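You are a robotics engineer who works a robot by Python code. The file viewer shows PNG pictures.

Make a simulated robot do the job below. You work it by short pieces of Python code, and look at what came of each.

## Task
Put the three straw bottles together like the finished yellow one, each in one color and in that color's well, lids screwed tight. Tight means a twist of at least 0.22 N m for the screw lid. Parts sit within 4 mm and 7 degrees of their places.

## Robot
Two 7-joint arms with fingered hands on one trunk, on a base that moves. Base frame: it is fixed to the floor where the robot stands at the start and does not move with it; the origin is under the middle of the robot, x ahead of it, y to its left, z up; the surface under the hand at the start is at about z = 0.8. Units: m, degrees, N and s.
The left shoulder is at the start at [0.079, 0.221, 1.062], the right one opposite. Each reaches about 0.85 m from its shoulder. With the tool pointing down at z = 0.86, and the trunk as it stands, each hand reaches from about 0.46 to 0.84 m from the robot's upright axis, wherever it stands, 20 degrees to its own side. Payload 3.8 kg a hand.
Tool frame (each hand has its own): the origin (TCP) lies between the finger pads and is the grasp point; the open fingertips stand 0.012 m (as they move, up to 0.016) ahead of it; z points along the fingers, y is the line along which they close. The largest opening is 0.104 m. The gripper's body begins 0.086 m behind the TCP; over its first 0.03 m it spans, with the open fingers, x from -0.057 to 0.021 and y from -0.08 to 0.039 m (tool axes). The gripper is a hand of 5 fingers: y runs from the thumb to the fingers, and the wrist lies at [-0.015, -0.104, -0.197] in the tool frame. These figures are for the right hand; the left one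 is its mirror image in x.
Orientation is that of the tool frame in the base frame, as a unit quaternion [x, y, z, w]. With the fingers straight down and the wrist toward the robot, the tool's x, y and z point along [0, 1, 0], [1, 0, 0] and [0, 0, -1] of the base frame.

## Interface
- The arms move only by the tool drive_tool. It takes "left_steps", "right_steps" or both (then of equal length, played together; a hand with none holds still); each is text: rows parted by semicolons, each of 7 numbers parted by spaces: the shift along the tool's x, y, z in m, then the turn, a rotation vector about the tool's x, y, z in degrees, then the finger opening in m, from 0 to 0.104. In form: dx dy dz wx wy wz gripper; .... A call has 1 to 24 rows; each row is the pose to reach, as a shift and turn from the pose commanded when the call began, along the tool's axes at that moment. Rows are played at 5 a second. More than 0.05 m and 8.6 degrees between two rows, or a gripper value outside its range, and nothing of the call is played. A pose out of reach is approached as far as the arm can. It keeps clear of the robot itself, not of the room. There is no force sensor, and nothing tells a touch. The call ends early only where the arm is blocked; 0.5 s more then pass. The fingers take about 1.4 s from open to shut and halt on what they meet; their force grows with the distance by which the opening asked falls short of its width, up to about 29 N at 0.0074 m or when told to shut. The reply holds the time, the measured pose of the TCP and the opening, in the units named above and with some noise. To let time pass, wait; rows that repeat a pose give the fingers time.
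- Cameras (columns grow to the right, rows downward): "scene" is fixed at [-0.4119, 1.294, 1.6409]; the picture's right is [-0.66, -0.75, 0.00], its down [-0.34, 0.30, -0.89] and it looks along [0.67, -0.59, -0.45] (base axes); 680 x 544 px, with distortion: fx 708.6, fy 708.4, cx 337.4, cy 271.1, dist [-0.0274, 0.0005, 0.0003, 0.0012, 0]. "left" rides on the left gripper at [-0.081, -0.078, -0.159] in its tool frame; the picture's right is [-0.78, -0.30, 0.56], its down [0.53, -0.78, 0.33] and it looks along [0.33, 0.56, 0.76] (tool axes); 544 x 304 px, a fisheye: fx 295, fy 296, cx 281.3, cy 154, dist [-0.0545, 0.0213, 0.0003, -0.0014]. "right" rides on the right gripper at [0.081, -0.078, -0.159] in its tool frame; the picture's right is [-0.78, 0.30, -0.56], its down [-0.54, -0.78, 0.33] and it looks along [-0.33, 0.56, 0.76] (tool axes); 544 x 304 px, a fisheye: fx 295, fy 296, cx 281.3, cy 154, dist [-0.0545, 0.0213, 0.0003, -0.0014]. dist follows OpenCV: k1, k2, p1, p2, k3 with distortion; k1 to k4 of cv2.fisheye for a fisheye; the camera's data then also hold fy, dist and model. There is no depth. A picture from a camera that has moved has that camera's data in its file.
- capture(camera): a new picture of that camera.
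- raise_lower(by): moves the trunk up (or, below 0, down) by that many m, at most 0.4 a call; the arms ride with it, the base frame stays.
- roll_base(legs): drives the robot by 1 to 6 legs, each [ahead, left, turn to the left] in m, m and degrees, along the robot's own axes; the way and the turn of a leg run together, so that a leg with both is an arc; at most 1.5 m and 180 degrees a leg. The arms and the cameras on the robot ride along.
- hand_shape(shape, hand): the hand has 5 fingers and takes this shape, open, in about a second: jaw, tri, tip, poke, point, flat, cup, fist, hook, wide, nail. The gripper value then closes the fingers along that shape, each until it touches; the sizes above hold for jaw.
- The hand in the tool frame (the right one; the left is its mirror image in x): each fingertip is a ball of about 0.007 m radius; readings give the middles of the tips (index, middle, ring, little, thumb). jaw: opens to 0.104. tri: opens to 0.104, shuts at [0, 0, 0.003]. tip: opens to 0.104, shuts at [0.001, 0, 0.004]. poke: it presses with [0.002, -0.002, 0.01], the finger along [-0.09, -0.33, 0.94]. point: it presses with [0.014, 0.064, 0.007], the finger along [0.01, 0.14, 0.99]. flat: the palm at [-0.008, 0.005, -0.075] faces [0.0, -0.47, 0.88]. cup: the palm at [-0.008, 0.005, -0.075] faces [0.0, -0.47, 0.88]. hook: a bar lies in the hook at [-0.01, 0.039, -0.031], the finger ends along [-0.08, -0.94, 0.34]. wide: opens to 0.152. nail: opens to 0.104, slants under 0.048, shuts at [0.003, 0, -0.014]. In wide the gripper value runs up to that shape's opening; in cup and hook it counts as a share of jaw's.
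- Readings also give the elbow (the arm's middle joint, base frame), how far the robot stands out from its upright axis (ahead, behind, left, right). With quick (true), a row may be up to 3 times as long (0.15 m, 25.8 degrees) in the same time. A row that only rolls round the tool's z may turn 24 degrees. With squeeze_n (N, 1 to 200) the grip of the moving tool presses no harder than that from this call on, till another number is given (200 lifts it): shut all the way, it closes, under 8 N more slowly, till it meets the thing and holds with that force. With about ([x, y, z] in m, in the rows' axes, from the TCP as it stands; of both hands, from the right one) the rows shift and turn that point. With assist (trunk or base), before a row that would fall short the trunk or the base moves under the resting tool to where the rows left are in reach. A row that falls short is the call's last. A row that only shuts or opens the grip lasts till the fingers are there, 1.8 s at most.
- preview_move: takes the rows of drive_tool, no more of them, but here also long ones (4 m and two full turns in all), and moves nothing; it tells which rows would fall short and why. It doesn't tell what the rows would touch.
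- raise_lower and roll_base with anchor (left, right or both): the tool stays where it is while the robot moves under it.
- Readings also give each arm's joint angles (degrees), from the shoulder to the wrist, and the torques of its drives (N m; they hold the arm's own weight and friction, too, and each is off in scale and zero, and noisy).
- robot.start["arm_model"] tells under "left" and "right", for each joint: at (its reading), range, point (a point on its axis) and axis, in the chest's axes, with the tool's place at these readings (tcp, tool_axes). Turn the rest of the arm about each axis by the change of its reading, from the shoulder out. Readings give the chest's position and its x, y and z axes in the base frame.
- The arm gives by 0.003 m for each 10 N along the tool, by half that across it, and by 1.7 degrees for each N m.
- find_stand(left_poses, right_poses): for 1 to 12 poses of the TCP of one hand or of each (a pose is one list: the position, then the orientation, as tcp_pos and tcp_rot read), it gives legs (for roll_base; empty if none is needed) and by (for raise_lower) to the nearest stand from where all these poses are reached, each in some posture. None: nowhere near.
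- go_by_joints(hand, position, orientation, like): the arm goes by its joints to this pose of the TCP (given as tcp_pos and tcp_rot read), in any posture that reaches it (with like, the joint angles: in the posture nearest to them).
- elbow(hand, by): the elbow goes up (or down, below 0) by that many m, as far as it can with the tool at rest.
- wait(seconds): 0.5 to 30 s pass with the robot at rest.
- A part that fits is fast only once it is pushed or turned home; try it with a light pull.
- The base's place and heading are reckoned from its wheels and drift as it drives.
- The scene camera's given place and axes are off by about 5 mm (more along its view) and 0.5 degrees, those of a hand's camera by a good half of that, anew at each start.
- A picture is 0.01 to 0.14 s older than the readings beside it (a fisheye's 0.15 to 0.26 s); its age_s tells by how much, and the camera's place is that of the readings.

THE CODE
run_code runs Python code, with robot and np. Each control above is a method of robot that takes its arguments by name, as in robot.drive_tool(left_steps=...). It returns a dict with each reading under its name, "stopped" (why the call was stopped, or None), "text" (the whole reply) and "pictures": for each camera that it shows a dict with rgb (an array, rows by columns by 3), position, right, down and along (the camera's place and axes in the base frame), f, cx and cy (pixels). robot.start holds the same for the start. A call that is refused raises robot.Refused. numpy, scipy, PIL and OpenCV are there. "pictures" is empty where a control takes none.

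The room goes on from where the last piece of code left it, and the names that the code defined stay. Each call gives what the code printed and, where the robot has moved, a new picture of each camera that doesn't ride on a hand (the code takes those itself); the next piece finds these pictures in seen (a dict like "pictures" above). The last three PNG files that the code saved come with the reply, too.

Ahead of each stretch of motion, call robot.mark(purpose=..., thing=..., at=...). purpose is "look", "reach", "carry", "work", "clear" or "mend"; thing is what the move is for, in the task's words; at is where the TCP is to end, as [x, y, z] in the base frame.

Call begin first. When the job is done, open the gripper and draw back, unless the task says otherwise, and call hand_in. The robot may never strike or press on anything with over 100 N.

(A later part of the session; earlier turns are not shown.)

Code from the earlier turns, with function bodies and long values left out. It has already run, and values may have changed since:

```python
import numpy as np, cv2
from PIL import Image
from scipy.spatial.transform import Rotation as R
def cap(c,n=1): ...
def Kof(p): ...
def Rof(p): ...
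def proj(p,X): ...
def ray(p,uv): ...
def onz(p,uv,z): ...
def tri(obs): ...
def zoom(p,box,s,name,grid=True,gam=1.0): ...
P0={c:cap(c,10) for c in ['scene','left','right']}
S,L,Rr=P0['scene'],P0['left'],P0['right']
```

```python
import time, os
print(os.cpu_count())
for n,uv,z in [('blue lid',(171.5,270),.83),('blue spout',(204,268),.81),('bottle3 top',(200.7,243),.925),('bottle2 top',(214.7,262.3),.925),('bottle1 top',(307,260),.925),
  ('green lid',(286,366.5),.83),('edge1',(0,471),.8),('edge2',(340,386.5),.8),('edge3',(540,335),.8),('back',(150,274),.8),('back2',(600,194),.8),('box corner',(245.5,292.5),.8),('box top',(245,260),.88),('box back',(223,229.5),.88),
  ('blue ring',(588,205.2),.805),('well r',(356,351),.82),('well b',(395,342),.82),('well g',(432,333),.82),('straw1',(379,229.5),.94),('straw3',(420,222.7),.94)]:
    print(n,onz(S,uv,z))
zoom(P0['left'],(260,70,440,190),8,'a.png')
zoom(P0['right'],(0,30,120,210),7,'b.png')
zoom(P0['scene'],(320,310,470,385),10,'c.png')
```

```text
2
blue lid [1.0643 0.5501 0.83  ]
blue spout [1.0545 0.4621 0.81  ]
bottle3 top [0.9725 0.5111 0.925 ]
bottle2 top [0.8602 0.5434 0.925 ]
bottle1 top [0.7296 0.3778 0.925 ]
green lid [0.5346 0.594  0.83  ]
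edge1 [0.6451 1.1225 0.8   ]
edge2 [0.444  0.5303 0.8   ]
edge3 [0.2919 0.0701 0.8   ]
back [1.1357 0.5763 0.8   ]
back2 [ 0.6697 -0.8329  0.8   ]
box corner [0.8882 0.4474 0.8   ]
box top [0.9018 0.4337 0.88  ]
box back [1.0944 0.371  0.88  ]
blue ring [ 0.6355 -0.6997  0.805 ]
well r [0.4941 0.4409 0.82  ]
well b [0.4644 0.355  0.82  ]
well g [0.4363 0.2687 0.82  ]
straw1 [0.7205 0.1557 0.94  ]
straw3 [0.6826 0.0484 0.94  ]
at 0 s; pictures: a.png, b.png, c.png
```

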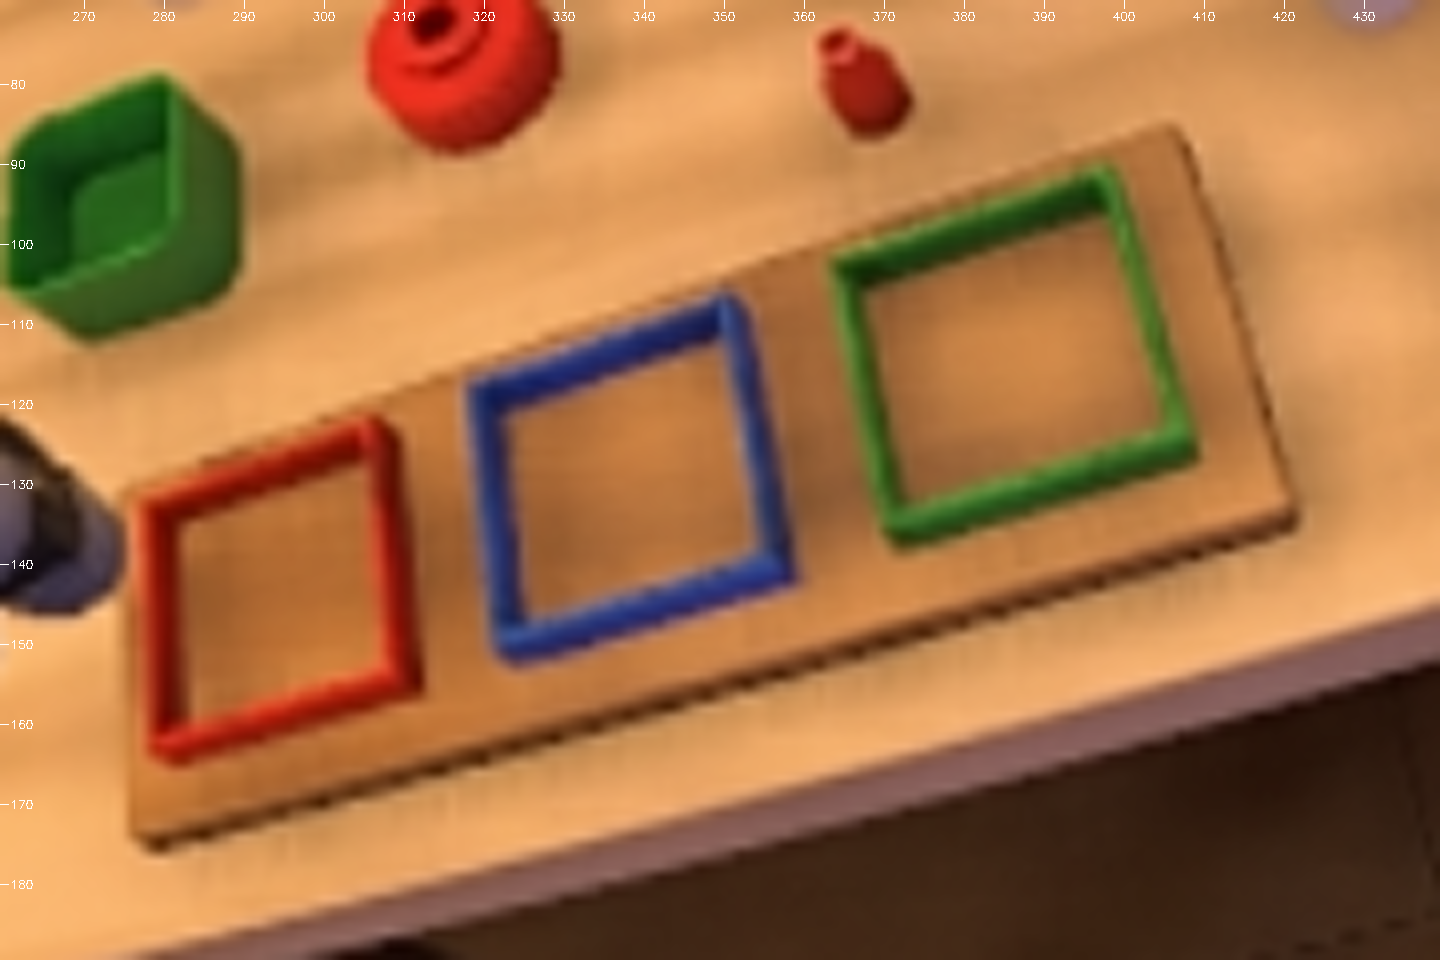

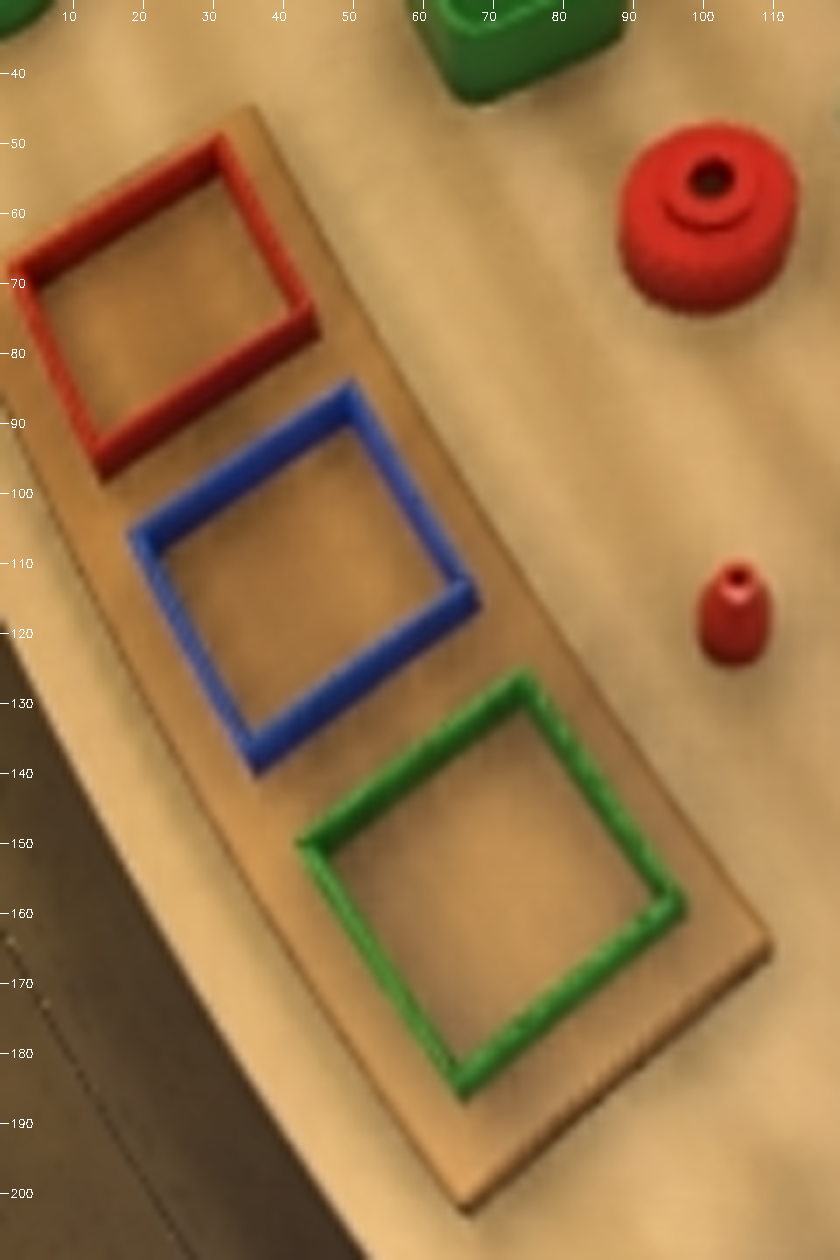

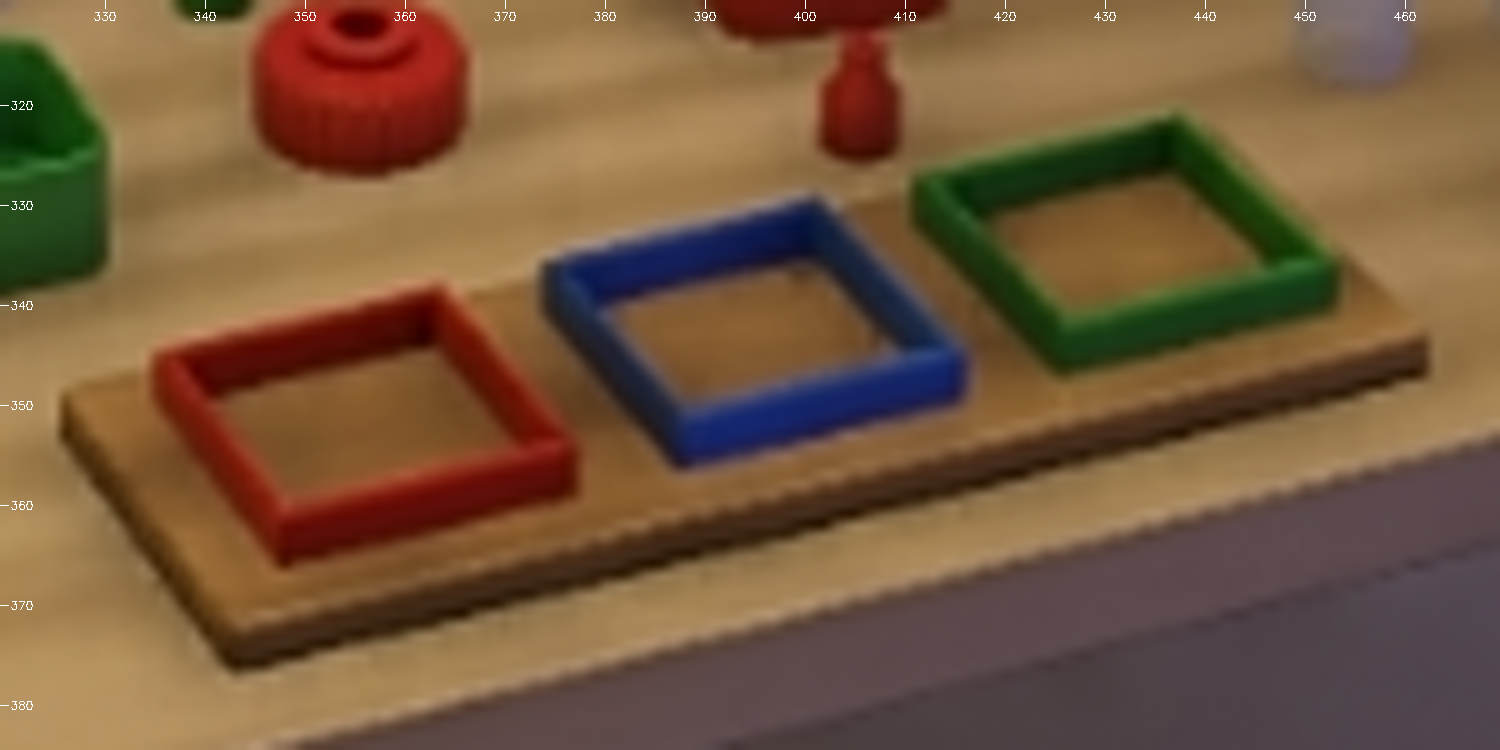

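```python
zoom(P0['scene'],(200,300,680,544),3,'a.png',gam=.5)
zoom(P0['left'],(0,0,544,304),3,'b.png',gam=.6)
zoom(P0['right'],(0,120,200,304),5,'c.png',gam=.5)
TA=np.radians(-18.5)
Ut=np.array([np.cos(TA),np.sin(TA),0]);Vt=np.array([-np.sin(TA),np.cos(TA),0])
def uv(X): X=np.array(X); return np.array([X@Ut,X@Vt,X[...,2]]).T
def Rdown(yaw,tilt=0):
    # tool y points along heading yaw (deg); tilt>0: fingers lean forward (toward tool y)
    B=np.array([[0,1,0],[1,0,0],[0,0,-1.]])
    return R.from_euler('z',yaw,degrees=True).as_matrix()@R.from_euler('y',-tilt,degrees=True).as_matrix()@B
def pose(p,Rm): return list(map(float,p))+list(map(float,R.from_matrix(Rm).as_quat()))
print(uv(onz(L,(365,219),0)),uv(onz(S,(247,503),0)),uv(onz(S,(598,395),0)))
def fs(**k):
    r=robot.find_stand(**k); print(r['text'][:400].split('\n')[0:3]); return r
r=fs(left_poses=[pose([1.064,.55,.815],Rdown(0))]); print(r.keys())
r=fs(left_poses=[pose([1.054,.462,.815],Rdown(0))])
r=fs(left_poses=[pose([.9725,.511,.9],Rdown(0))])
r=fs(left_poses=[pose([.86,.543,.9],Rdown(20))])
r=fs(right_poses=[pose([.635,-.70,.81],Rdown(-40))])
```

```text
[0.3274 0.7216 0.    ] [ 0.8104  0.7188 -0.    ] [ 0.8204 -0.6691  0.    ]
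['legs: [[0.225, 0.45, 0.0], [0.0, 0.0, -60.0]]', 'by: 0.0']
dict_keys(['stopped', 'text', 'legs', 'by', 'pictures'])
['legs: [[0.225, 0.375, 0.0], [0.0, 0.0, -60.0]]', 'by: 0.0']
['legs: [[0.225, 0.3, 0.0], [0.0, 0.0, -30.0]]', 'by: 0.0']
['legs: [[0.15, 0.225, 0.0], [0.0, 0.0, -15.0]]', 'by: 0.0']
['legs: [[0.075, -0.15, 0.0]]', 'by: 0.0']
at 0 s; pictures: scene, a.png, b.png, c.png
```

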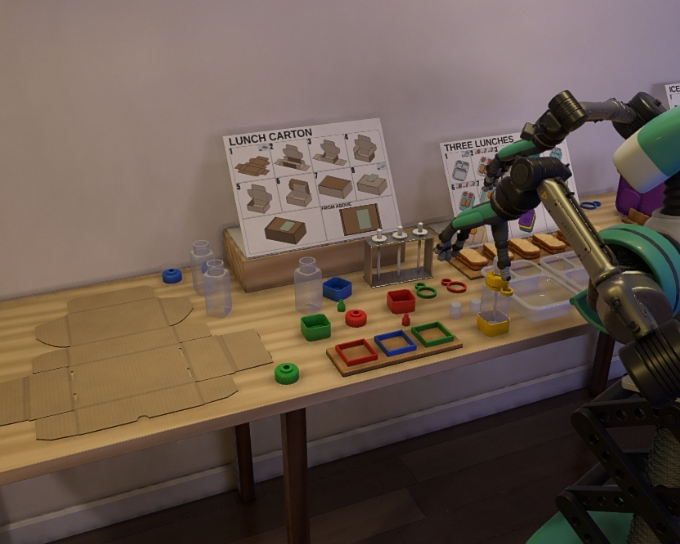

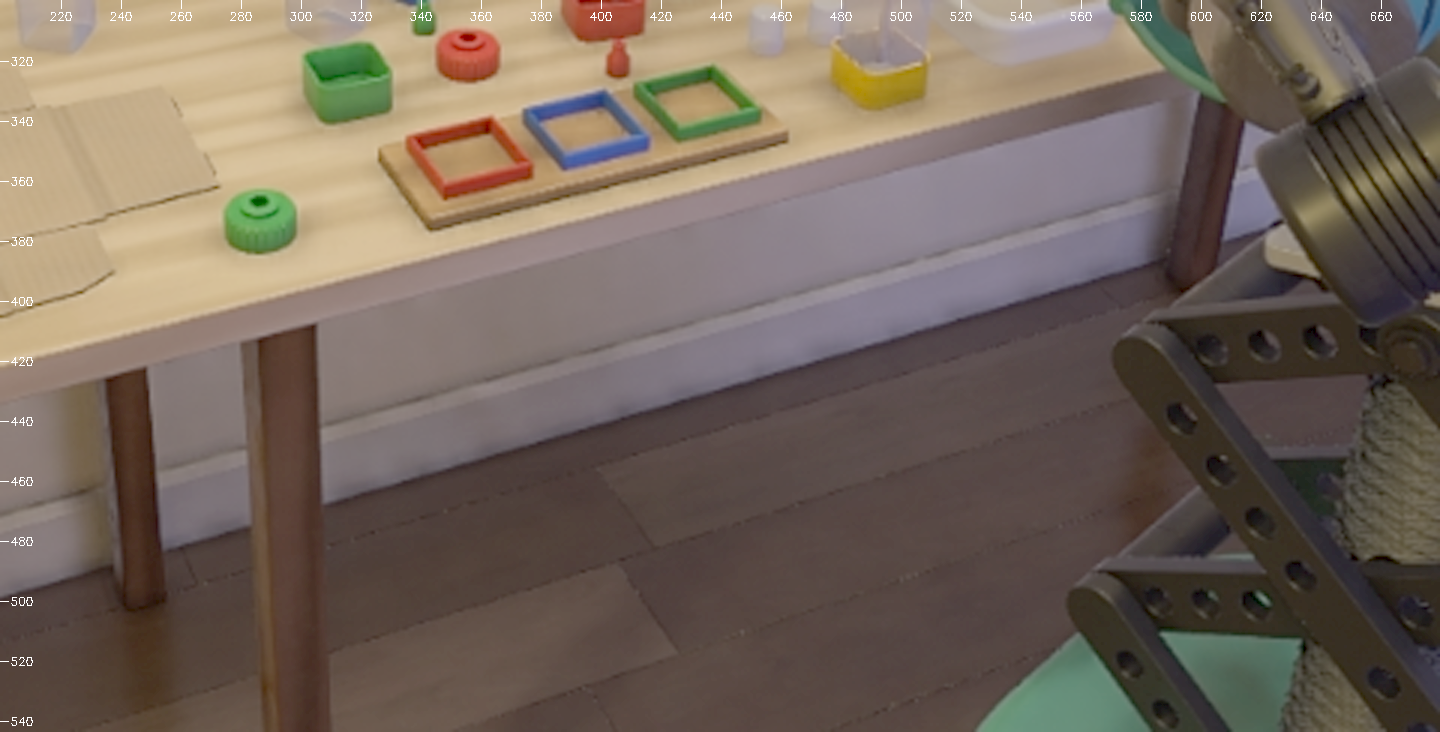

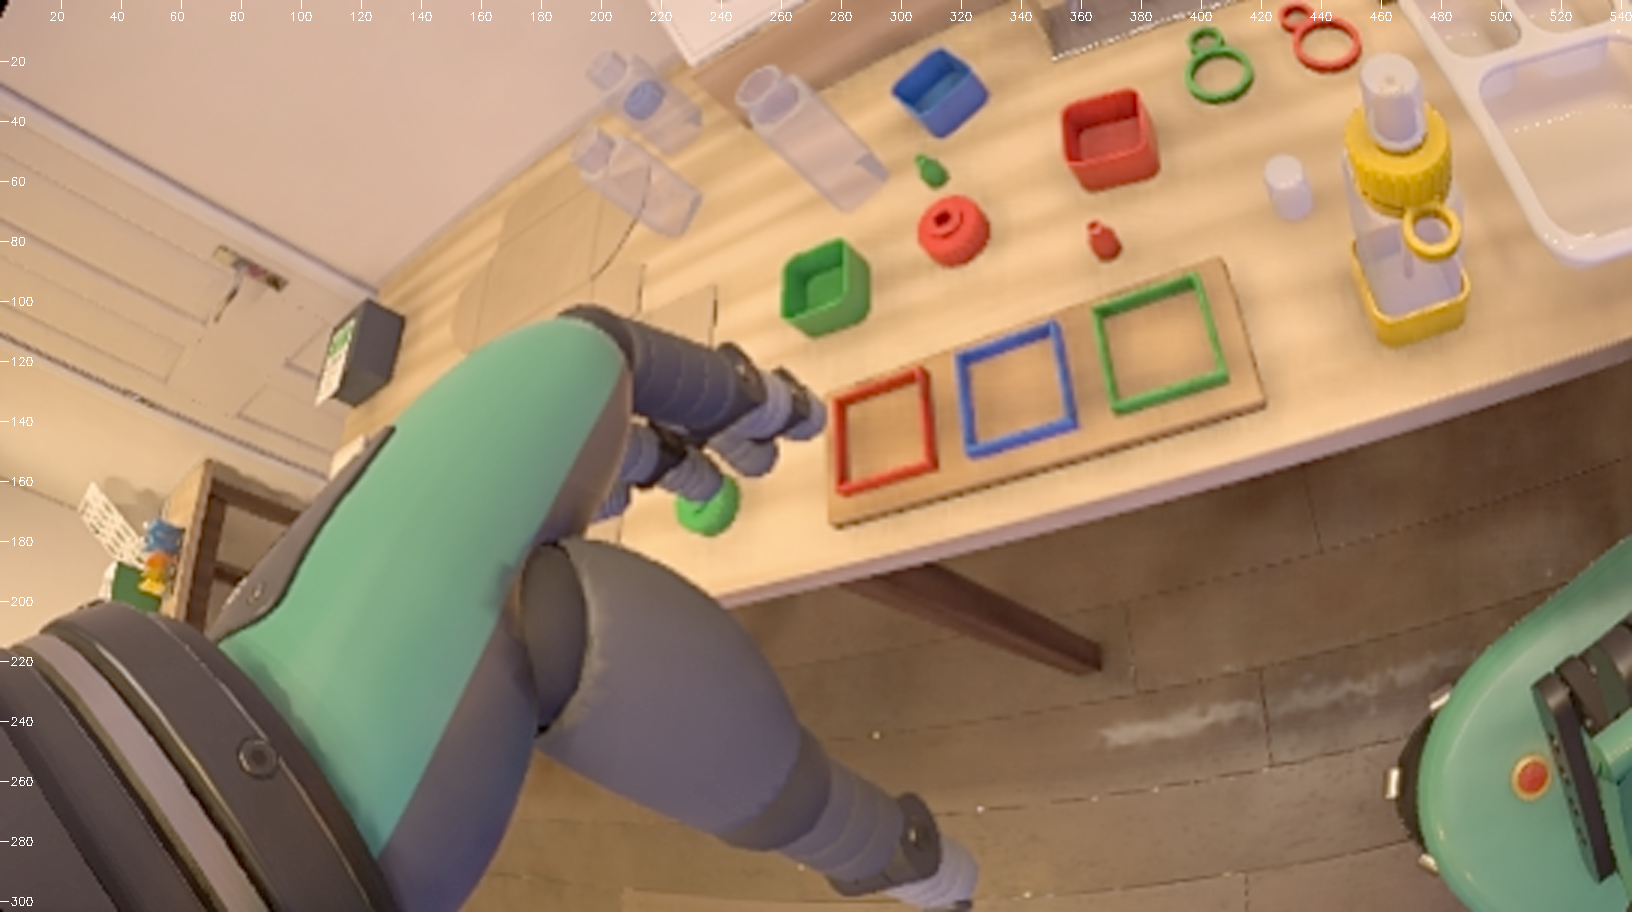

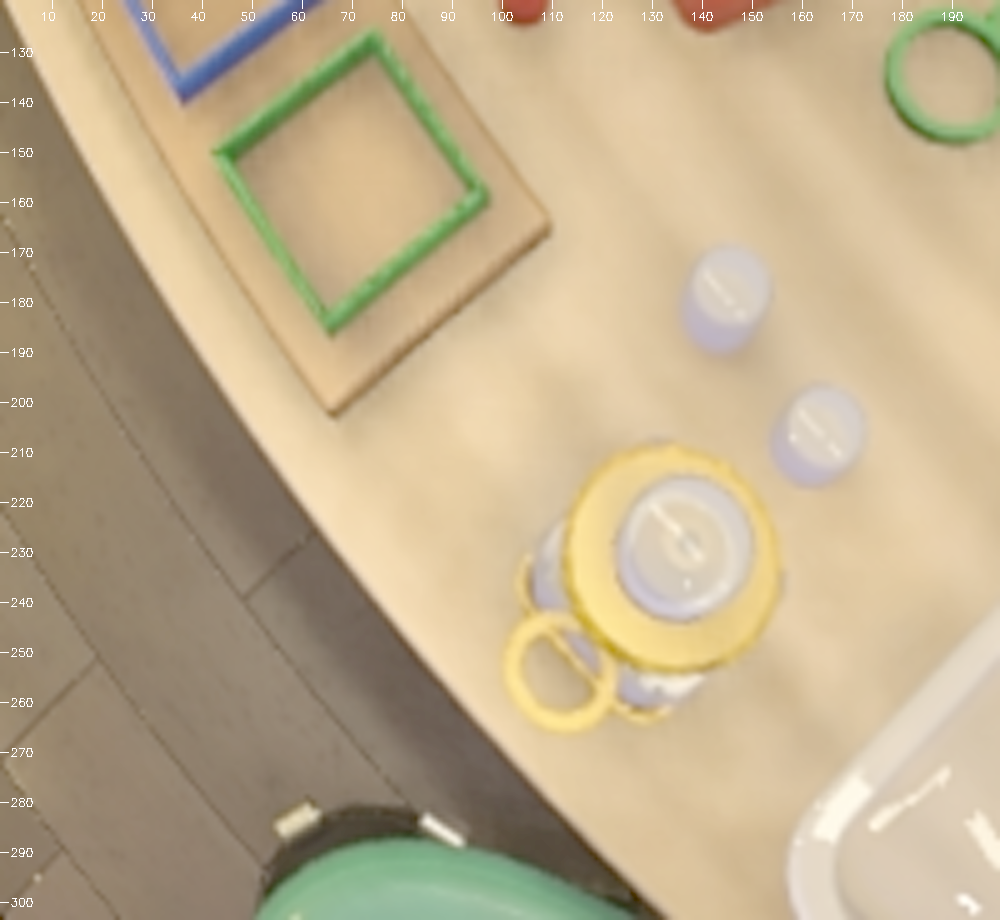

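```python
lib=r'''
import numpy as np, cv2, pickle
from PIL import Image
from scipy.spatial.transform import Rotation as R, Slerp
from scipy.optimize import least_squares
from scipy.spatial import ConvexHull
from scipy.ndimage import map_coordinates, gaussian_filter
def rv(v): return R.from_rotvec(v).as_matrix()
def Rz(a): return R.from_euler('z',a,degrees=True).as_matrix()
def snap(c,n=8):
    rs=[robot.capture(camera=c) for i in range(n)]
    ps=[r['pictures'][c] for r in rs]
    p=dict(ps[-1]); p['rgb']=np.mean([q['rgb'].astype(float) for q in ps],0).round().astype(np.uint8)
    for k in ['position','right','down','along']:
        p[k]=np.mean([q[k] for q in ps],0)
    p['cam']=c; p['sd']=np.std([q['position'] for q in ps],0); p['r']={k:v for k,v in rs[-1].items() if k!='pictures'}
    return p
'''
exec(lib)
for c in ['left','right','scene']:
    p=snap(c,20); print(c,p['sd'],p['position'],p['r'].keys())
    print([robot.capture(camera=c)['pictures'][c]['along'] for i in range(3)])
print(p['r']['text'])
r=robot.preview_move(left_steps="0 0.1 0 0 0 0 0.1"); print(r['text'],r.keys())
```

```text
left [0. 0. 0.] [0.1836 0.3001 1.2459] dict_keys(['stopped', 'text', 'taken'])
[array([ 0.5551,  0.3344, -0.7616]), array([ 0.5551,  0.3344, -0.7616]), array([ 0.5551,  0.3344, -0.7616])]
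right [0. 0. 0.] [0.3469 0.1518 1.2527] dict_keys(['stopped', 'text', 'taken'])
[array([ 0.5551, -0.335 , -0.7613]), array([ 0.5551, -0.335 , -0.7613]), array([ 0.5551, -0.335 , -0.7613])]
scene [0. 0. 0.] [-0.4119  1.294   1.6409] dict_keys(['stopped', 'text', 'taken'])
[array([ 0.6675, -0.5903, -0.4538]), array([ 0.6675, -0.5903, -0.4538]), array([ 0.6675, -0.5903, -0.4538])]
taken
every row is in reach
left fingertips at the last pose, as now bent (base frame): [[0.42, 0.373, 1.084], [0.421, 0.39, 1.083], [0.422, 0.407, 1.087], [0.419, 0.422, 1.106], [0.303, 0.379, 1.085]] dict_keys(['stopped', 'text', 'every row is in reach', 'left fingertips at the last pose, as now bent (base frame)', 'pictures'])
at 0 s; pictures: scene
```

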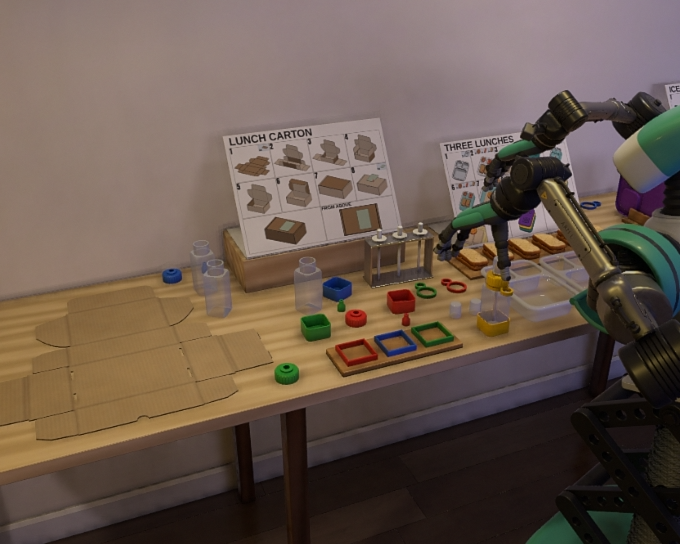

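```python
lib2=r'''
G={'c_scene':np.zeros(6),'c_left':np.zeros(6),'c_right':np.zeros(6),'st0':np.zeros(3)}
STC={'st0':np.zeros(2)}
def stT(st,g):
    d=g[st]; c=np.r_[STC[st],0]; Rm=Rz(np.degrees(d[2])); return Rm, c+np.r_[d[:2],0]-Rm@c
def cor(p,g=None):
    g=g or G
    q=dict(p); Rn=p.get('Rn')
    if Rn is None: Rn=p['Rn']=Rof(p)
    c=g['c_'+p['cam']]
    Rt=rv(c[3:])@Rn; pos=p['position']+Rn.T@c[:3]
    if p['cam']!='scene':
        Rm,t=stT(p.get('st','st0'),g); pos=Rm@pos+t; Rt=Rt@Rm.T
    if 'vk' in p and p['vk'] in g:
        c=g[p['vk']]; pos=pos+c[:3]; Rt=rv(c[3:])@Rt
    q['position']=pos; q['right'],q['down'],q['along']=Rt; q['Rt']=Rt
    return q
def pj(q,X):
    Xc=(np.atleast_2d(X)-q['position'])@q['Rt'].T; k=q['dist']
    if q['model']=='fisheye':
        r=np.hypot(Xc[:,0],Xc[:,1]); th=np.arctan2(r,Xc[:,2]); t2=th*th
        s=th*(1+t2*(k[0]+t2*(k[1]+t2*(k[2]+t2*k[3]))))/np.maximum(r,1e-9)
        return np.c_[q['f']*s*Xc[:,0]+q['cx'],q['fy']*s*Xc[:,1]+q['cy']]
    x=Xc[:,0]/Xc[:,2];y=Xc[:,1]/Xc[:,2];r2=x*x+y*y;s=1+k[0]*r2+k[1]*r2*r2
    return np.c_[q['f']*(x*s+2*k[2]*x*y+k[3]*(r2+2*x*x))+q['cx'],q['fy']*(y*s+k[2]*(r2+2*y*y)+2*k[3]*x*y)+q['cy']]
def solve(resf,free,g=None,loss='soft_l1',fs=1.0,verbose=False,nfev=30):
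    # free: {name:(mean or None, sigma array)}; sigma 0 = fixed
    g=dict(g or G); idx=[];x0=[];mu=[];sg=[]
    for k,(m,s) in free.items():
        v=np.atleast_1d(np.array(g[k],float)); g[k]=v.copy(); s=np.broadcast_to(s,v.shape); m=v if m is None else np.broadcast_to(m,v.shape)
        for i in range(len(v)):
            if s[i]>0: idx.append((k,i));x0.append(v[i]);mu.append(m[i]);sg.append(s[i])
    x0,mu,sg=map(np.array,(x0,mu,sg))
    def setx(x):
        for (k,i),v in zip(idx,x): g[k][i]=v
    def f(x):
        setx(x); r=resf(g)
        if loss!='linear': r=np.sign(r)*fs*np.sqrt(np.log1p((r/fs)**2))
        return np.r_[r,(x-mu)/sg]
    def jac(x):
        f0=f(x); J=np.empty((len(f0),len(x)))
        for i in range(len(x)):
            y=x.copy(); y[i]+=2e-6; J[:,i]=(f(y)-f0)/2e-6
        return J
    s=least_squares(f,x0,jac=jac,method='lm',max_nfev=nfev,x_scale='jac',ftol=1e-5,xtol=1e-7)
    setx(s.x); sd=np.sqrt(np.diag(np.linalg.inv(s.jac.T@s.jac))); SD={k:np.zeros(len(g[k])) for k in free}
    for (k,i),v in zip(idx,sd): SD[k][i]=v
    return g,SD
CS={'c_scene':(0,[.005,.005,.008,.009,.009,.009]),'c_left':(0,[.003,.003,.004,.005,.005,.005]),'c_right':(0,[.003,.003,.004,.005,.005,.005])}
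'''
exec(lib2)
for c in P0: P0[c]['cam']=c
pts={'rFL':{'scene':(335,345.2),'left':(277,132.2),'right':(31,48.8)},
'rFR':{'scene':(363.6,338.2),'left':(307,121),'right':(45,73.5)},
'rNL':{'scene':(347.5,361),'left':(278,163),'right':(0.8,67.5)},
'bFL':{'scene':(374,336),'left':(317.7,117.3),'right':(50.2,83.7)},
'bFR':{'scene':(401.3,329),'left':(350.8,105.5),'right':(68,113.3)},
'bNL':{'scene':(387.5,351.3),'left':(321.7,150.5),'right':(17.7,106)},
'gFL':{'scene':(411,327.2),'left':(363,102),'right':(74.8,125)},
'gFR':{'scene':(437.4,320.8),'left':(398,89.8),'right':(98,158.5)},
'gNL':{'scene':(425.6,342),'left':(370.2,136),'right':(42.2,149.8)},
'gNR':{'scene':(453.3,335.3),'left':(408.6,124.3),'right':(65.5,186.5)},
'boardNR':{'scene':(462.2,343),'left':(421.3,132.3),'right':(66,202)},
'lidR':{'scene':(355.3,311.7),'left':(313.5,72),'right':(101,55)},
'spG':{'scene':(340.7,299.5),'left':(306.3,52.5),'right':(126,36.5)},
'spR':{'scene':(405.7,313.3),'left':(364.2,74.7),'right':(104.9,112)},
'ringR':{'scene':(456.2,286.3),'left':(441.7,14.5),'right':(218.2,172.3)},
'loopR':{'scene':(446,281.3),'left':(431.6,5),'right':(227.3,156.5)},
'cap1':{'scene':(455.3,303.5),'left':(427.3,56.3),'right':(145.3,177)},
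'cap2':{'scene':(475.5,300.6),'right':(163.8,205)},
'yloop':{'scene':(506.5,290.2),'left':(477,76),'right':(111.3,253.3)},
'ytop':{'left':(462.9,24),'right':(137.2,228.2)},
's1':{'scene':(379,229.5),'right':(234,30.5)},
's2':{'scene':(399.7,226),'right':(253.6,54.8)},
's3':{'scene':(420.2,222.7),'right':(276.1,81)},
'rackL':{'scene':(371.3,287.3),'left':(350.5,20),'right':(183.8,70.8)},
'b1':{'scene':(307,260),'left':(252.3,28.5)},
'b2':{'scene':(214.7,262.3),'left':(194.5,47.5)},
'b3':{'scene':(200.7,243),'left':(199.8,21.5)},
'box':{'scene':(245.5,292.5),'left':(249.7,42.5)},
}
for k,o in pts.items(): G['p_'+k]=tri([(P0[c],np.array(u)) for c,u in o.items()])[0]
def rf(g):
    q={c:cor(P0[c],g) for c in P0}
    return np.concatenate([(pj(q[c],g['p_'+k])[0]-u)/.4 for k,o in pts.items() for c,u in o.items()])
g,SD=solve(rf,{**CS,**{'p_'+k:(None,1.) for k in pts}},fs=2)
G.update(g)
print(np.std(rf(G))*.4)
for k in CS: print(k,G[k],SD[k])
for k in pts: print(k,G['p_'+k],uv(G['p_'+k]),SD['p_'+k])
```

```text
0.19756332665694254
c_scene [-0.0007  0.0006 -0.0022  0.0013  0.0076  0.0017] [0.0042 0.0043 0.0076 0.0031 0.003  0.0039]
c_left [ 0.0024 -0.0021  0.0006 -0.0016 -0.0015  0.0001] [0.0022 0.0023 0.0026 0.0035 0.0035 0.0031]
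c_right [-0.0016 -0.0008 -0.0037  0.0009  0.002  -0.0017] [0.0025 0.0023 0.0028 0.0036 0.0041 0.0032]
rFL [0.5418 0.4734 0.8224] [0.3636 0.6209 0.8224] [0.0035 0.0029 0.0041]
rFR [0.5221 0.4094 0.8224] [0.3652 0.5539 0.8224] [0.0034 0.0028 0.0041]
rNL [0.4793 0.4938 0.8233] [0.2978 0.6204 0.8233] [0.0033 0.0029 0.004 ]
bFL [0.5137 0.3871 0.8229] [0.3644 0.5301 0.8229] [0.0034 0.0028 0.0041]
bFR [0.4928 0.3237 0.8237] [0.3646 0.4634 0.8237] [0.0033 0.0027 0.0041]
bNL [0.4496 0.4081 0.8236] [0.2969 0.5297 0.8236] [0.0031 0.0028 0.004 ]
gFL [0.4845 0.3018 0.8231] [0.3637 0.44   0.8231] [0.0033 0.0027 0.0041]
gFR [0.4637 0.2384 0.8235] [0.3641 0.3732 0.8235] [0.0032 0.0027 0.0042]
gNL [0.4213 0.3228 0.8234] [0.2971 0.4398 0.8234] [0.003  0.0026 0.004 ]
gNR [0.3994 0.2587 0.8237] [0.2967 0.3721 0.8237] [0.003  0.0026 0.0041]
boardNR [0.3822 0.2484 0.809 ] [0.2836 0.3568 0.809 ] [0.003  0.0026 0.0041]
lidR [0.613  0.3501 0.8251] [0.4702 0.5266 0.8251] [0.0039 0.0028 0.0042]
spG [0.6746 0.3404 0.8271] [0.5317 0.5369 0.8271] [0.0042 0.0029 0.0044]
spR [0.53   0.2718 0.8272] [0.4163 0.4259 0.8272] [0.0035 0.0027 0.0042]
ringR [0.5631 0.0565 0.8061] [0.5161 0.2323 0.8061] [0.0039 0.0034 0.0048]
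loopR [0.5992 0.054  0.806 ] [0.5511 0.2413 0.806 ] [0.0042 0.0034 0.0049]
cap1 [0.4791 0.1597 0.8324] [0.4037 0.3035 0.8324] [0.0033 0.0028 0.0043]
cap2 [0.4569 0.1154 0.8325] [0.3967 0.2544 0.8325] [0.0032 0.0029 0.0044]
yloop [0.3523 0.1525 0.9159] [0.2857 0.2564 0.9159] [0.0027 0.0026 0.0037]
ytop [0.385  0.1416 0.9778] [0.3202 0.2565 0.9778] [0.0028 0.0026 0.0036]
s1 [0.7222 0.1736 0.9418] [0.6298 0.3938 0.9418] [0.0046 0.0029 0.004 ]
s2 [0.6998 0.1238 0.9437] [0.6244 0.3395 0.9437] [0.0046 0.0031 0.0041]
s3 [0.6805 0.0713 0.9445] [0.6227 0.2836 0.9445] [0.0046 0.0033 0.0042]
rackL [0.7067 0.2109 0.8003] [0.6032 0.4243 0.8003] [0.0046 0.0031 0.0047]
b1 [0.7285 0.3953 0.9277] [0.5655 0.6061 0.9277] [0.0045 0.003  0.004 ]
b2 [0.8596 0.5595 0.9265] [0.6376 0.8033 0.9265] [0.0054 0.0035 0.0043]
b3 [0.9722 0.528  0.9259] [0.7544 0.8092 0.9259] [0.0062 0.0036 0.0046]
box [0.8949 0.4603 0.7986] [0.7026 0.7205 0.7986] [0.0059 0.0035 0.0051]
at 0 s; pictures: none, as the robot has not moved
```

```python
lib3=r'''
def circ(c,r,z,n=48):
    a=np.arange(n)*2*np.pi/n; return np.c_[c[0]+r*np.cos(a),c[1]+r*np.sin(a),np.full(n,z)]
def rsq(h,rc,z,n=7):
    if rc==0: return np.array([[h,h,z],[-h,h,z],[-h,-h,z],[h,-h,z]])
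    o=[]
    for i,(sx,sy) in enumerate([(1,1),(-1,1),(-1,-1),(1,-1)]):
        a=np.pi/2*(i+np.linspace(0,1,n)); o.append(np.c_[sx*(h-rc)+rc*np.cos(a),sy*(h-rc)+rc*np.sin(a),np.full(n,z)])
    return np.vstack(o)
O=(0,0)
def cyl(r,z0,z1,r1=None,c=O): return np.vstack([circ(c,r,z0),circ(c,r if r1 is None else r1,z1)])
# each model gives shapes: (name,[point sets to intersect],sign) sign +1: colour inside, -1: colour outside, 0: any edge
def m_well(g):
    wo,wi,h=g['d_well']
    return [('out',[np.vstack([rsq(wo,0,0),rsq(wo,0,h)])],1),('in',[rsq(wi,0,0),rsq(wi,0,h)],-1)]
def m_boot(g):
    w,rc,h,t=g['d_boot']
    return [('out',[np.vstack([rsq(w,rc,0),rsq(w,rc,h)])],1),('rim',[rsq(w-t,max(rc-t,.001),h)],0)]
def m_lid(g):
    r,h,rb,hb,rh=g['d_lid']
    return [('out',[cyl(r,0,h)],1),('hole',[circ(O,rh,hb)],0)]
def m_ring(g):
    ro,ri,h,d,lo,li=g['d_ring']
    return [('out',[cyl(ro,0,h)],1),('in',[circ(O,ri,0),circ(O,ri,h)],-1),('lout',[cyl(lo,0,h,c=(d,0))],1),('lin',[circ((d,0),li,0),circ((d,0),li,h)],-1)]
def m_spout(g):
    r,h,r2,h2=g['d_spout']
    return [('out',[cyl(r,0,h)],1),('tip',[cyl(r2,h,h2)],1)]
def m_cap(g):
    r,h,r1=g['d_cap']; return [('out',[cyl(r,0,h,r1)],0)]
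def m_bottle(g):
    w,rc,h,rn,hn=g['d_bottle']
    return [('out',[np.vstack([rsq(w,rc,0),rsq(w,rc,h)])],0),('mouth',[circ(O,rn,hn)],0),('neck',[cyl(rn,h,hn)],0)]
def m_straw(g):
    rd,hd,rs,hs,rt,ln=g['d_straw']
    return [('disk',[cyl(rd,0,hd)],0),('stub',[cyl(rs,hd,hs)],0),('tube',[cyl(rt,-ln,0)],0)]
MOD={'well':m_well,'boot':m_boot,'lid':m_lid,'ring':m_ring,'spout':m_spout,'cap':m_cap,'bottle':m_bottle,'straw':m_straw}
def opose(v): return rv([v[4],v[5],0])@Rz(np.degrees(v[3])), v[:3]
def shapes(name,g):
    kind=name.split('_')[0]; Rm,t=opose(g[name])
    return {n:([s@Rm.T+t for s in ss],sg) for n,ss,sg in MOD[kind](g)}
def npl(q,X):
    Xc=(X-q['position'])@q['Rt'].T; return Xc[:,:2]/np.maximum(Xc[:,2:],1e-3)
def n2px(q,n):
    q2=dict(q); q2['position']=np.zeros(3); q2['Rt']=np.eye(3); return pj(q2,np.c_[n,np.ones(len(n))])
def px2n(q,u):
    q2=dict(q); q2['right'],q2['down'],q2['along']=np.eye(3); d=ray(q2,u); return d[:,:2]/d[:,2:]
def hull(n):
    return n[cv2.convexHull((n*1000).astype(np.float32),returnPoints=False,clockwise=False).ravel()]
def hsd(H,pts):
    e=np.roll(H,-1,0)-H; l=np.hypot(e[:,0],e[:,1]); k=l>1e-7; nn=np.c_[e[k,1],-e[k,0]]/l[k,None]
    return (pts@nn.T-(nn*H[k]).sum(1)).max(1)
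def sdf(q,ss,pts): return np.max([hsd(hull(npl(q,s)),pts) for s in ss],0)
def contour(q,ss,step=1.5):
    out=[];nr=[]; Hs=[hull(npl(q,s)) for s in ss]
    for i,H in enumerate(Hs):
        C=np.vstack([H,H[:1]]); e=np.diff(C,axis=0); l=np.hypot(*e.T); s=np.r_[0,np.cumsum(l)]
        t=np.arange(0,s[-1],step/q['f']); j=np.minimum(np.searchsorted(s,t,side='right')-1,len(l)-1)
        p=C[j]+e[j]*((t-s[j])/np.maximum(l[j],1e-9))[:,None]; nn=np.c_[e[j,1],-e[j,0]]/np.maximum(l[j],1e-9)[:,None]
        k=np.ones(len(p),bool)
        for i2,H2 in enumerate(Hs):
            if i2!=i: k&=hsd(H2,p)<1e-6
        out.append(p[k]);nr.append(nn[k])
    return np.vstack(out),np.vstack(nr)
def iscol(c,col):
    r,g_,b=c[...,0]+1,c[...,1]+1,c[...,2]+1
    if col=='r': return (r>2.3*g_)&(r>2.3*b)
    if col=='g': return (g_>1.12*r)&(g_>1.6*b)
    if col=='b': return (b>1.35*r)&(b>1.1*g_)
    if col=='y': return (r>4*b)&(g_>2.7*b)
def samp(im,u): return np.stack([map_coordinates(im[...,i],[u[...,1],u[...,0]],order=1,mode='nearest') for i in range(3)],-1)
def detect(p,name,g,w=2.5,only=None,thr=6,mask=None):
    q=cor(p,g); col=name.split('_')[1][0]; E=[]
    if 'imf' not in p: p['imf']=cv2.resize(p['rgb'].astype(np.float32),None,fx=3,fy=3,interpolation=cv2.INTER_CUBIC)
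    im=p['imf']; Hh,Ww=p['rgb'].shape[:2]
    for sn,(ss,sg) in shapes(name,g).items():
        if only is not None and sn not in only: continue
        if ((ss[0]-q['position'])@q['Rt'][2]).min()<.02: continue
        n,nn=contour(q,ss)
        if len(n)==0: continue
        u=n2px(q,n); tg=n2px(q,n+1e-4*np.c_[-nn[:,1],nn[:,0]])-u; tg/=np.hypot(*tg.T)[:,None]; un=np.c_[tg[:,1],-tg[:,0]]
        sc=((n2px(q,n+1e-4*nn)-u)*un).sum(1)/1e-4
        t=np.arange(-w-1,w+1.01,.25); U=u[:,None]+t[None,:,None]*un[:,None]
        pr=np.mean([samp(im,(U+k*tg[:,None])*3+1) for k in(-.7,0,.7)],0)
        gr=np.linalg.norm(pr[:,4:]-pr[:,:-4],axis=2); tt=t[2:-2]
        j=(gr*np.exp(-.5*(tt/(1.5*w))**2))[:,2:-2].argmax(1)+2; I=np.arange(len(u))
        a,b,c=gr[I,j-2],gr[I,j],gr[I,j+2]; den=a-2*b+c
        ok=(b>thr)&(den<-1e-3)&(b>=a)&(b>=c); d=tt[j]+.5*np.clip(.5*(a-c)/np.minimum(den,-1e-3),-1,1)
        ue=u+d[:,None]*un
        ok&=(ue[:,0]>2)&(ue[:,0]<Ww-3)&(ue[:,1]>2)&(ue[:,1]<Hh-3)
        if sg!=0 and col in 'rgby':
            ci=samp(im,(ue-sg*1.3*un)*3+1); co=samp(im,(ue+sg*2*un)*3+1)
            ok&=iscol(ci,col)&~iscol(co,col)
        if mask is not None: ok&=mask(ue,sn)
        if 'hm' in p: ok&=~p['hm'][np.clip(ue[:,1].round().astype(int),0,Hh-1),np.clip(ue[:,0].round().astype(int),0,Ww-1)]
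        if ok.sum()>2: E.append((p,name,sn,px2n(q,ue[ok]),sc[ok],ue[ok]))
    return E
def eres(E,g,sig=.35):
    qc={};sh={};o=[]
    for p,name,sn,n,sc,ue in E:
        if id(p) not in qc: qc[id(p)]=cor(p,g)
        if name not in sh: sh[name]=shapes(name,g)
        o.append((sdf(qc[id(p)],sh[name][sn][0],n)*sc-(g['b_'+p['cam']][0]*sh[name][sn][1]))/sig)
    return np.concatenate(o)
def show(p,names,g=None,E=None,box=None,s=None,fn='a.png',gam=.85,pad=18,only=None,draw=True):
    g=g or G; q=cor(p,g); cs=[]
    for nm in names:
        for sn,(ss,sg) in shapes(nm,g).items():
            if only is None or sn in only: cs.append(n2px(q,contour(q,ss,.8)[0]))
    if box is None:
        a=np.vstack(cs); Hh,Ww=p['rgb'].shape[:2]
        box=(int(max(0,a[:,0].min()-pad)),int(max(0,a[:,1].min()-pad)),int(min(Ww,a[:,0].max()+pad)),int(min(Hh,a[:,1].max()+pad)))
    s=s or max(1,min(10,int(1100/max(box[2]-box[0],box[3]-box[1]))))
    im=zoom(p,box,s,None,gam=gam)
    if draw:
      for c in cs:
        for u in c: cv2.circle(im,(int((u[0]-box[0]+.5)*s),int((u[1]-box[1]+.5)*s)),1,(255,255,255),-1)
      for e in (E or []):
        if e[0] is p:
            for u in e[5]: cv2.circle(im,(int((u[0]-box[0]+.5)*s),int((u[1]-box[1]+.5)*s)),2,(255,0,255),-1)
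    if fn: Image.fromarray(im).save(fn)
    return im
'''
exec(lib3)
for c in ['scene','left','right']: G['b_'+c]=np.zeros(1)
def xy(u,v): return (u*Ut+v*Vt)[:2]
def setp(n,x,y,z,yaw=0): G[n]=np.array([x,y,z,np.radians(yaw),0,0.])
G['d_well']=np.array([.0335,.0295,.013]);G['d_boot']=np.array([.028,.008,.033,.002]);G['d_lid']=np.array([.0225,.02,.011,.025,.005])
G['d_ring']=np.array([.0225,.018,.005,.034,.0135,.009]);G['d_spout']=np.array([.008,.015,.004,.027]);G['d_cap']=np.array([.013,.032,.0125])
G['d_bottle']=np.array([.024,.007,.104,.017,.126]);G['d_straw']=np.array([.017,.003,.0045,.023,.003,.10])
for n,v in [('r',.587),('b',.4967),('g',.4063)]: setp('well_'+n,*xy(.3307,v),.81,-18.5)
setp('lid_r',*G['p_lidR'][:2],.8); setp('spout_g',*G['p_spG'][:2],.8); setp('spout_r',*G['p_spR'][:2],.8)
setp('ring_r',*G['p_ringR'][:2],.8,-4); setp('cap_1',*G['p_cap1'][:2],.8); setp('cap_2',*G['p_cap2'][:2],.8)
S,L,Rr=[cor(P0[c]) for c in ['scene','left','right']]
a=onz(Rr,(190.2,134.3),.803);b=onz(Rr,(204.8,124.8),.803); setp('ring_g',*a[:2],.8,np.degrees(np.arctan2(*(b-a)[1::-1])))
def sq(n,p,c4,z):
    X=onz(p,c4,z); m=X.mean(0); a=np.angle(np.sum(((X[:,0]-m[0])+1j*(X[:,1]-m[1]))**4))/4+np.pi/4
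    setp(n,m[0],m[1],.8,(np.degrees(a)+45+18)%90-45-18); print(n,G[n],np.linalg.norm(X-m,axis=1))
sq('boot_r',Rr,[(129,92),(154,82),(167,104),(140,118.5)],.833)
sq('boot_g',Rr,[(58,17),(81,7.5),(89.5,22),(65.5,33)],.833)
sq('boot_b',Rr,[(156,16),(178,25.5),(166,43),(144,33)],.833)
setp('lid_g',*onz(S,(286,366.5),.825)[:2],.8);setp('lid_b',*onz(S,(171,270),.825)[:2],.8)
names=['well_r','well_b','well_g','boot_r','boot_g','boot_b','lid_r','lid_g','ring_r','ring_g','spout_r','spout_g']
V0=list(P0.values())
for it,w in enumerate([3,2,1.5]):
    E=[e for p in V0 for n in names for e in detect(p,n,G,w,only=['out','in','lout','lin','hole','tip'])]
    free={n:(None,[.01,.01,0,.1 if n[:3] in('wel','boo','rin') else 0,0,0]) for n in names}
    free.update({k:(None,.003) for k in ['d_well','d_boot','d_lid','d_ring','d_spout']})
    if it>0: free.update(CS); free.update({'b_'+c:(0,.3) for c in P0})
    t=time.time(); g,SD=solve(lambda g:np.r_[eres(E,g),rf(g)*0],free,nfev=8); G.update(g); print(time.time()-t,np.median(abs(eres(E,G)))*.35)
for k in free: print(k,G[k],np.degrees(G[k][3]) if k in names else '',SD[k])
show(P0['right'],names,E=E,box=(0,0,260,200),s=6,fn='a.png');show(P0['left'],names,E=E,box=(220,0,460,185),s=6,fn='b.png');im=show(P0['scene'],names,E=E,box=(270,270,480,390),s=7,fn='c.png')
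```

```text
boot_r [ 0.5905  0.2265  0.8    -0.4925  0.      0.    ] [0.0343 0.0353 0.035  0.0385]
boot_g [ 0.6352  0.4497  0.8    -0.3715  0.      0.    ] [0.0343 0.0346 0.0343 0.0354]
boot_b [0.7335 0.2983 0.8    0.202  0.     0.    ] [0.0368 0.039  0.0366 0.0376]
4.405041933059692 0.17286090856181147
8.139275074005127 0.12783568966402814
6.054318189620972 0.12193585615990118
well_r [ 0.5014  0.4541  0.81   -0.3199  0.      0.    ] -18.33160045208676 [0.0018 0.0018 0.     0.0032 0.     0.    ]
well_b [ 0.4728  0.3686  0.81   -0.3219  0.      0.    ] -18.44194987835278 [0.0018 0.0017 0.     0.0031 0.     0.    ]
well_g [ 0.4438  0.2832  0.81   -0.3196  0.      0.    ] -18.309371939339794 [0.0018 0.0017 0.     0.0031 0.     0.    ]
boot_r [ 0.5917  0.2284  0.8    -0.4732  0.      0.    ] -27.11385237339394 [0.0019 0.0019 0.     0.0062 0.     0.    ]
boot_g [ 0.6363  0.4522  0.8    -0.3722  0.      0.    ] -21.32797016227123 [0.002  0.002  0.     0.0071 0.     0.    ]
boot_b [0.7382 0.3011 0.8    0.1496 0.     0.    ] 8.568999217324732 [0.0022 0.002  0.     0.0082 0.     0.    ]
lid_r [0.6135 0.3521 0.8    0.     0.     0.    ] 0.0 [0.0019 0.0019 0.     0.     0.     0.    ]
lid_g [0.5461 0.6017 0.8    0.     0.     0.    ] 0.0 [0.0019 0.0021 0.     0.     0.     0.    ]
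ring_r [ 0.5648  0.0589  0.8    -0.0563  0.      0.    ] -3.2244899753515375 [0.002  0.002  0.     0.0063 0.     0.    ]
ring_g [ 0.596   0.1345  0.8    -0.3772  0.      0.    ] -21.6104938204459 [0.002  0.0019 0.     0.0062 0.     0.    ]
spout_r [0.5306 0.274  0.8    0.     0.     0.    ] 0.0 [0.0018 0.0018 0.     0.     0.     0.    ]
spout_g [0.6752 0.3421 0.8    0.     0.     0.    ] 0.0 [0.002  0.0019 0.     0.     0.     0.    ]
d_well [0.0327 0.0311 0.0087]  [0.0002 0.0002 0.0002]
d_boot [0.0272 0.0103 0.0287 0.002 ]  [0.0002 0.0003 0.0003 0.003 ]
d_lid [0.0234 0.0155 0.011  0.0239 0.0063]  [0.0002 0.0002 0.003  0.0002 0.0001]
d_ring [0.0233 0.0207 0.0025 0.034  0.0124 0.0116]  [0.0002 0.0002 0.0003 0.0002 0.0002 0.0003]
d_spout [0.0079 0.0112 0.0044 0.0224]  [0.0002 0.0004 0.0002 0.0005]
c_scene [ 0.0042  0.0058  0.0019 -0.0014  0.0115 -0.0066]  [0.0034 0.0015 0.0055 0.0008 0.0023 0.0013]
c_left [ 0.0027 -0.0022  0.0041 -0.0005  0.001   0.0002]  [0.0015 0.0017 0.002  0.0017 0.0013 0.0019]
c_right [-0.0039 -0.0008 -0.0001 -0.0033  0.0047 -0.0027]  [0.0019 0.0017 0.0016 0.0018 0.0015 0.0021]
b_scene [0.6905]  [0.0639]
b_left [0.5833]  [0.0743]
b_right [0.6788]  [0.0792]
at 0 s; pictures: a.png, b.png, c.png
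```

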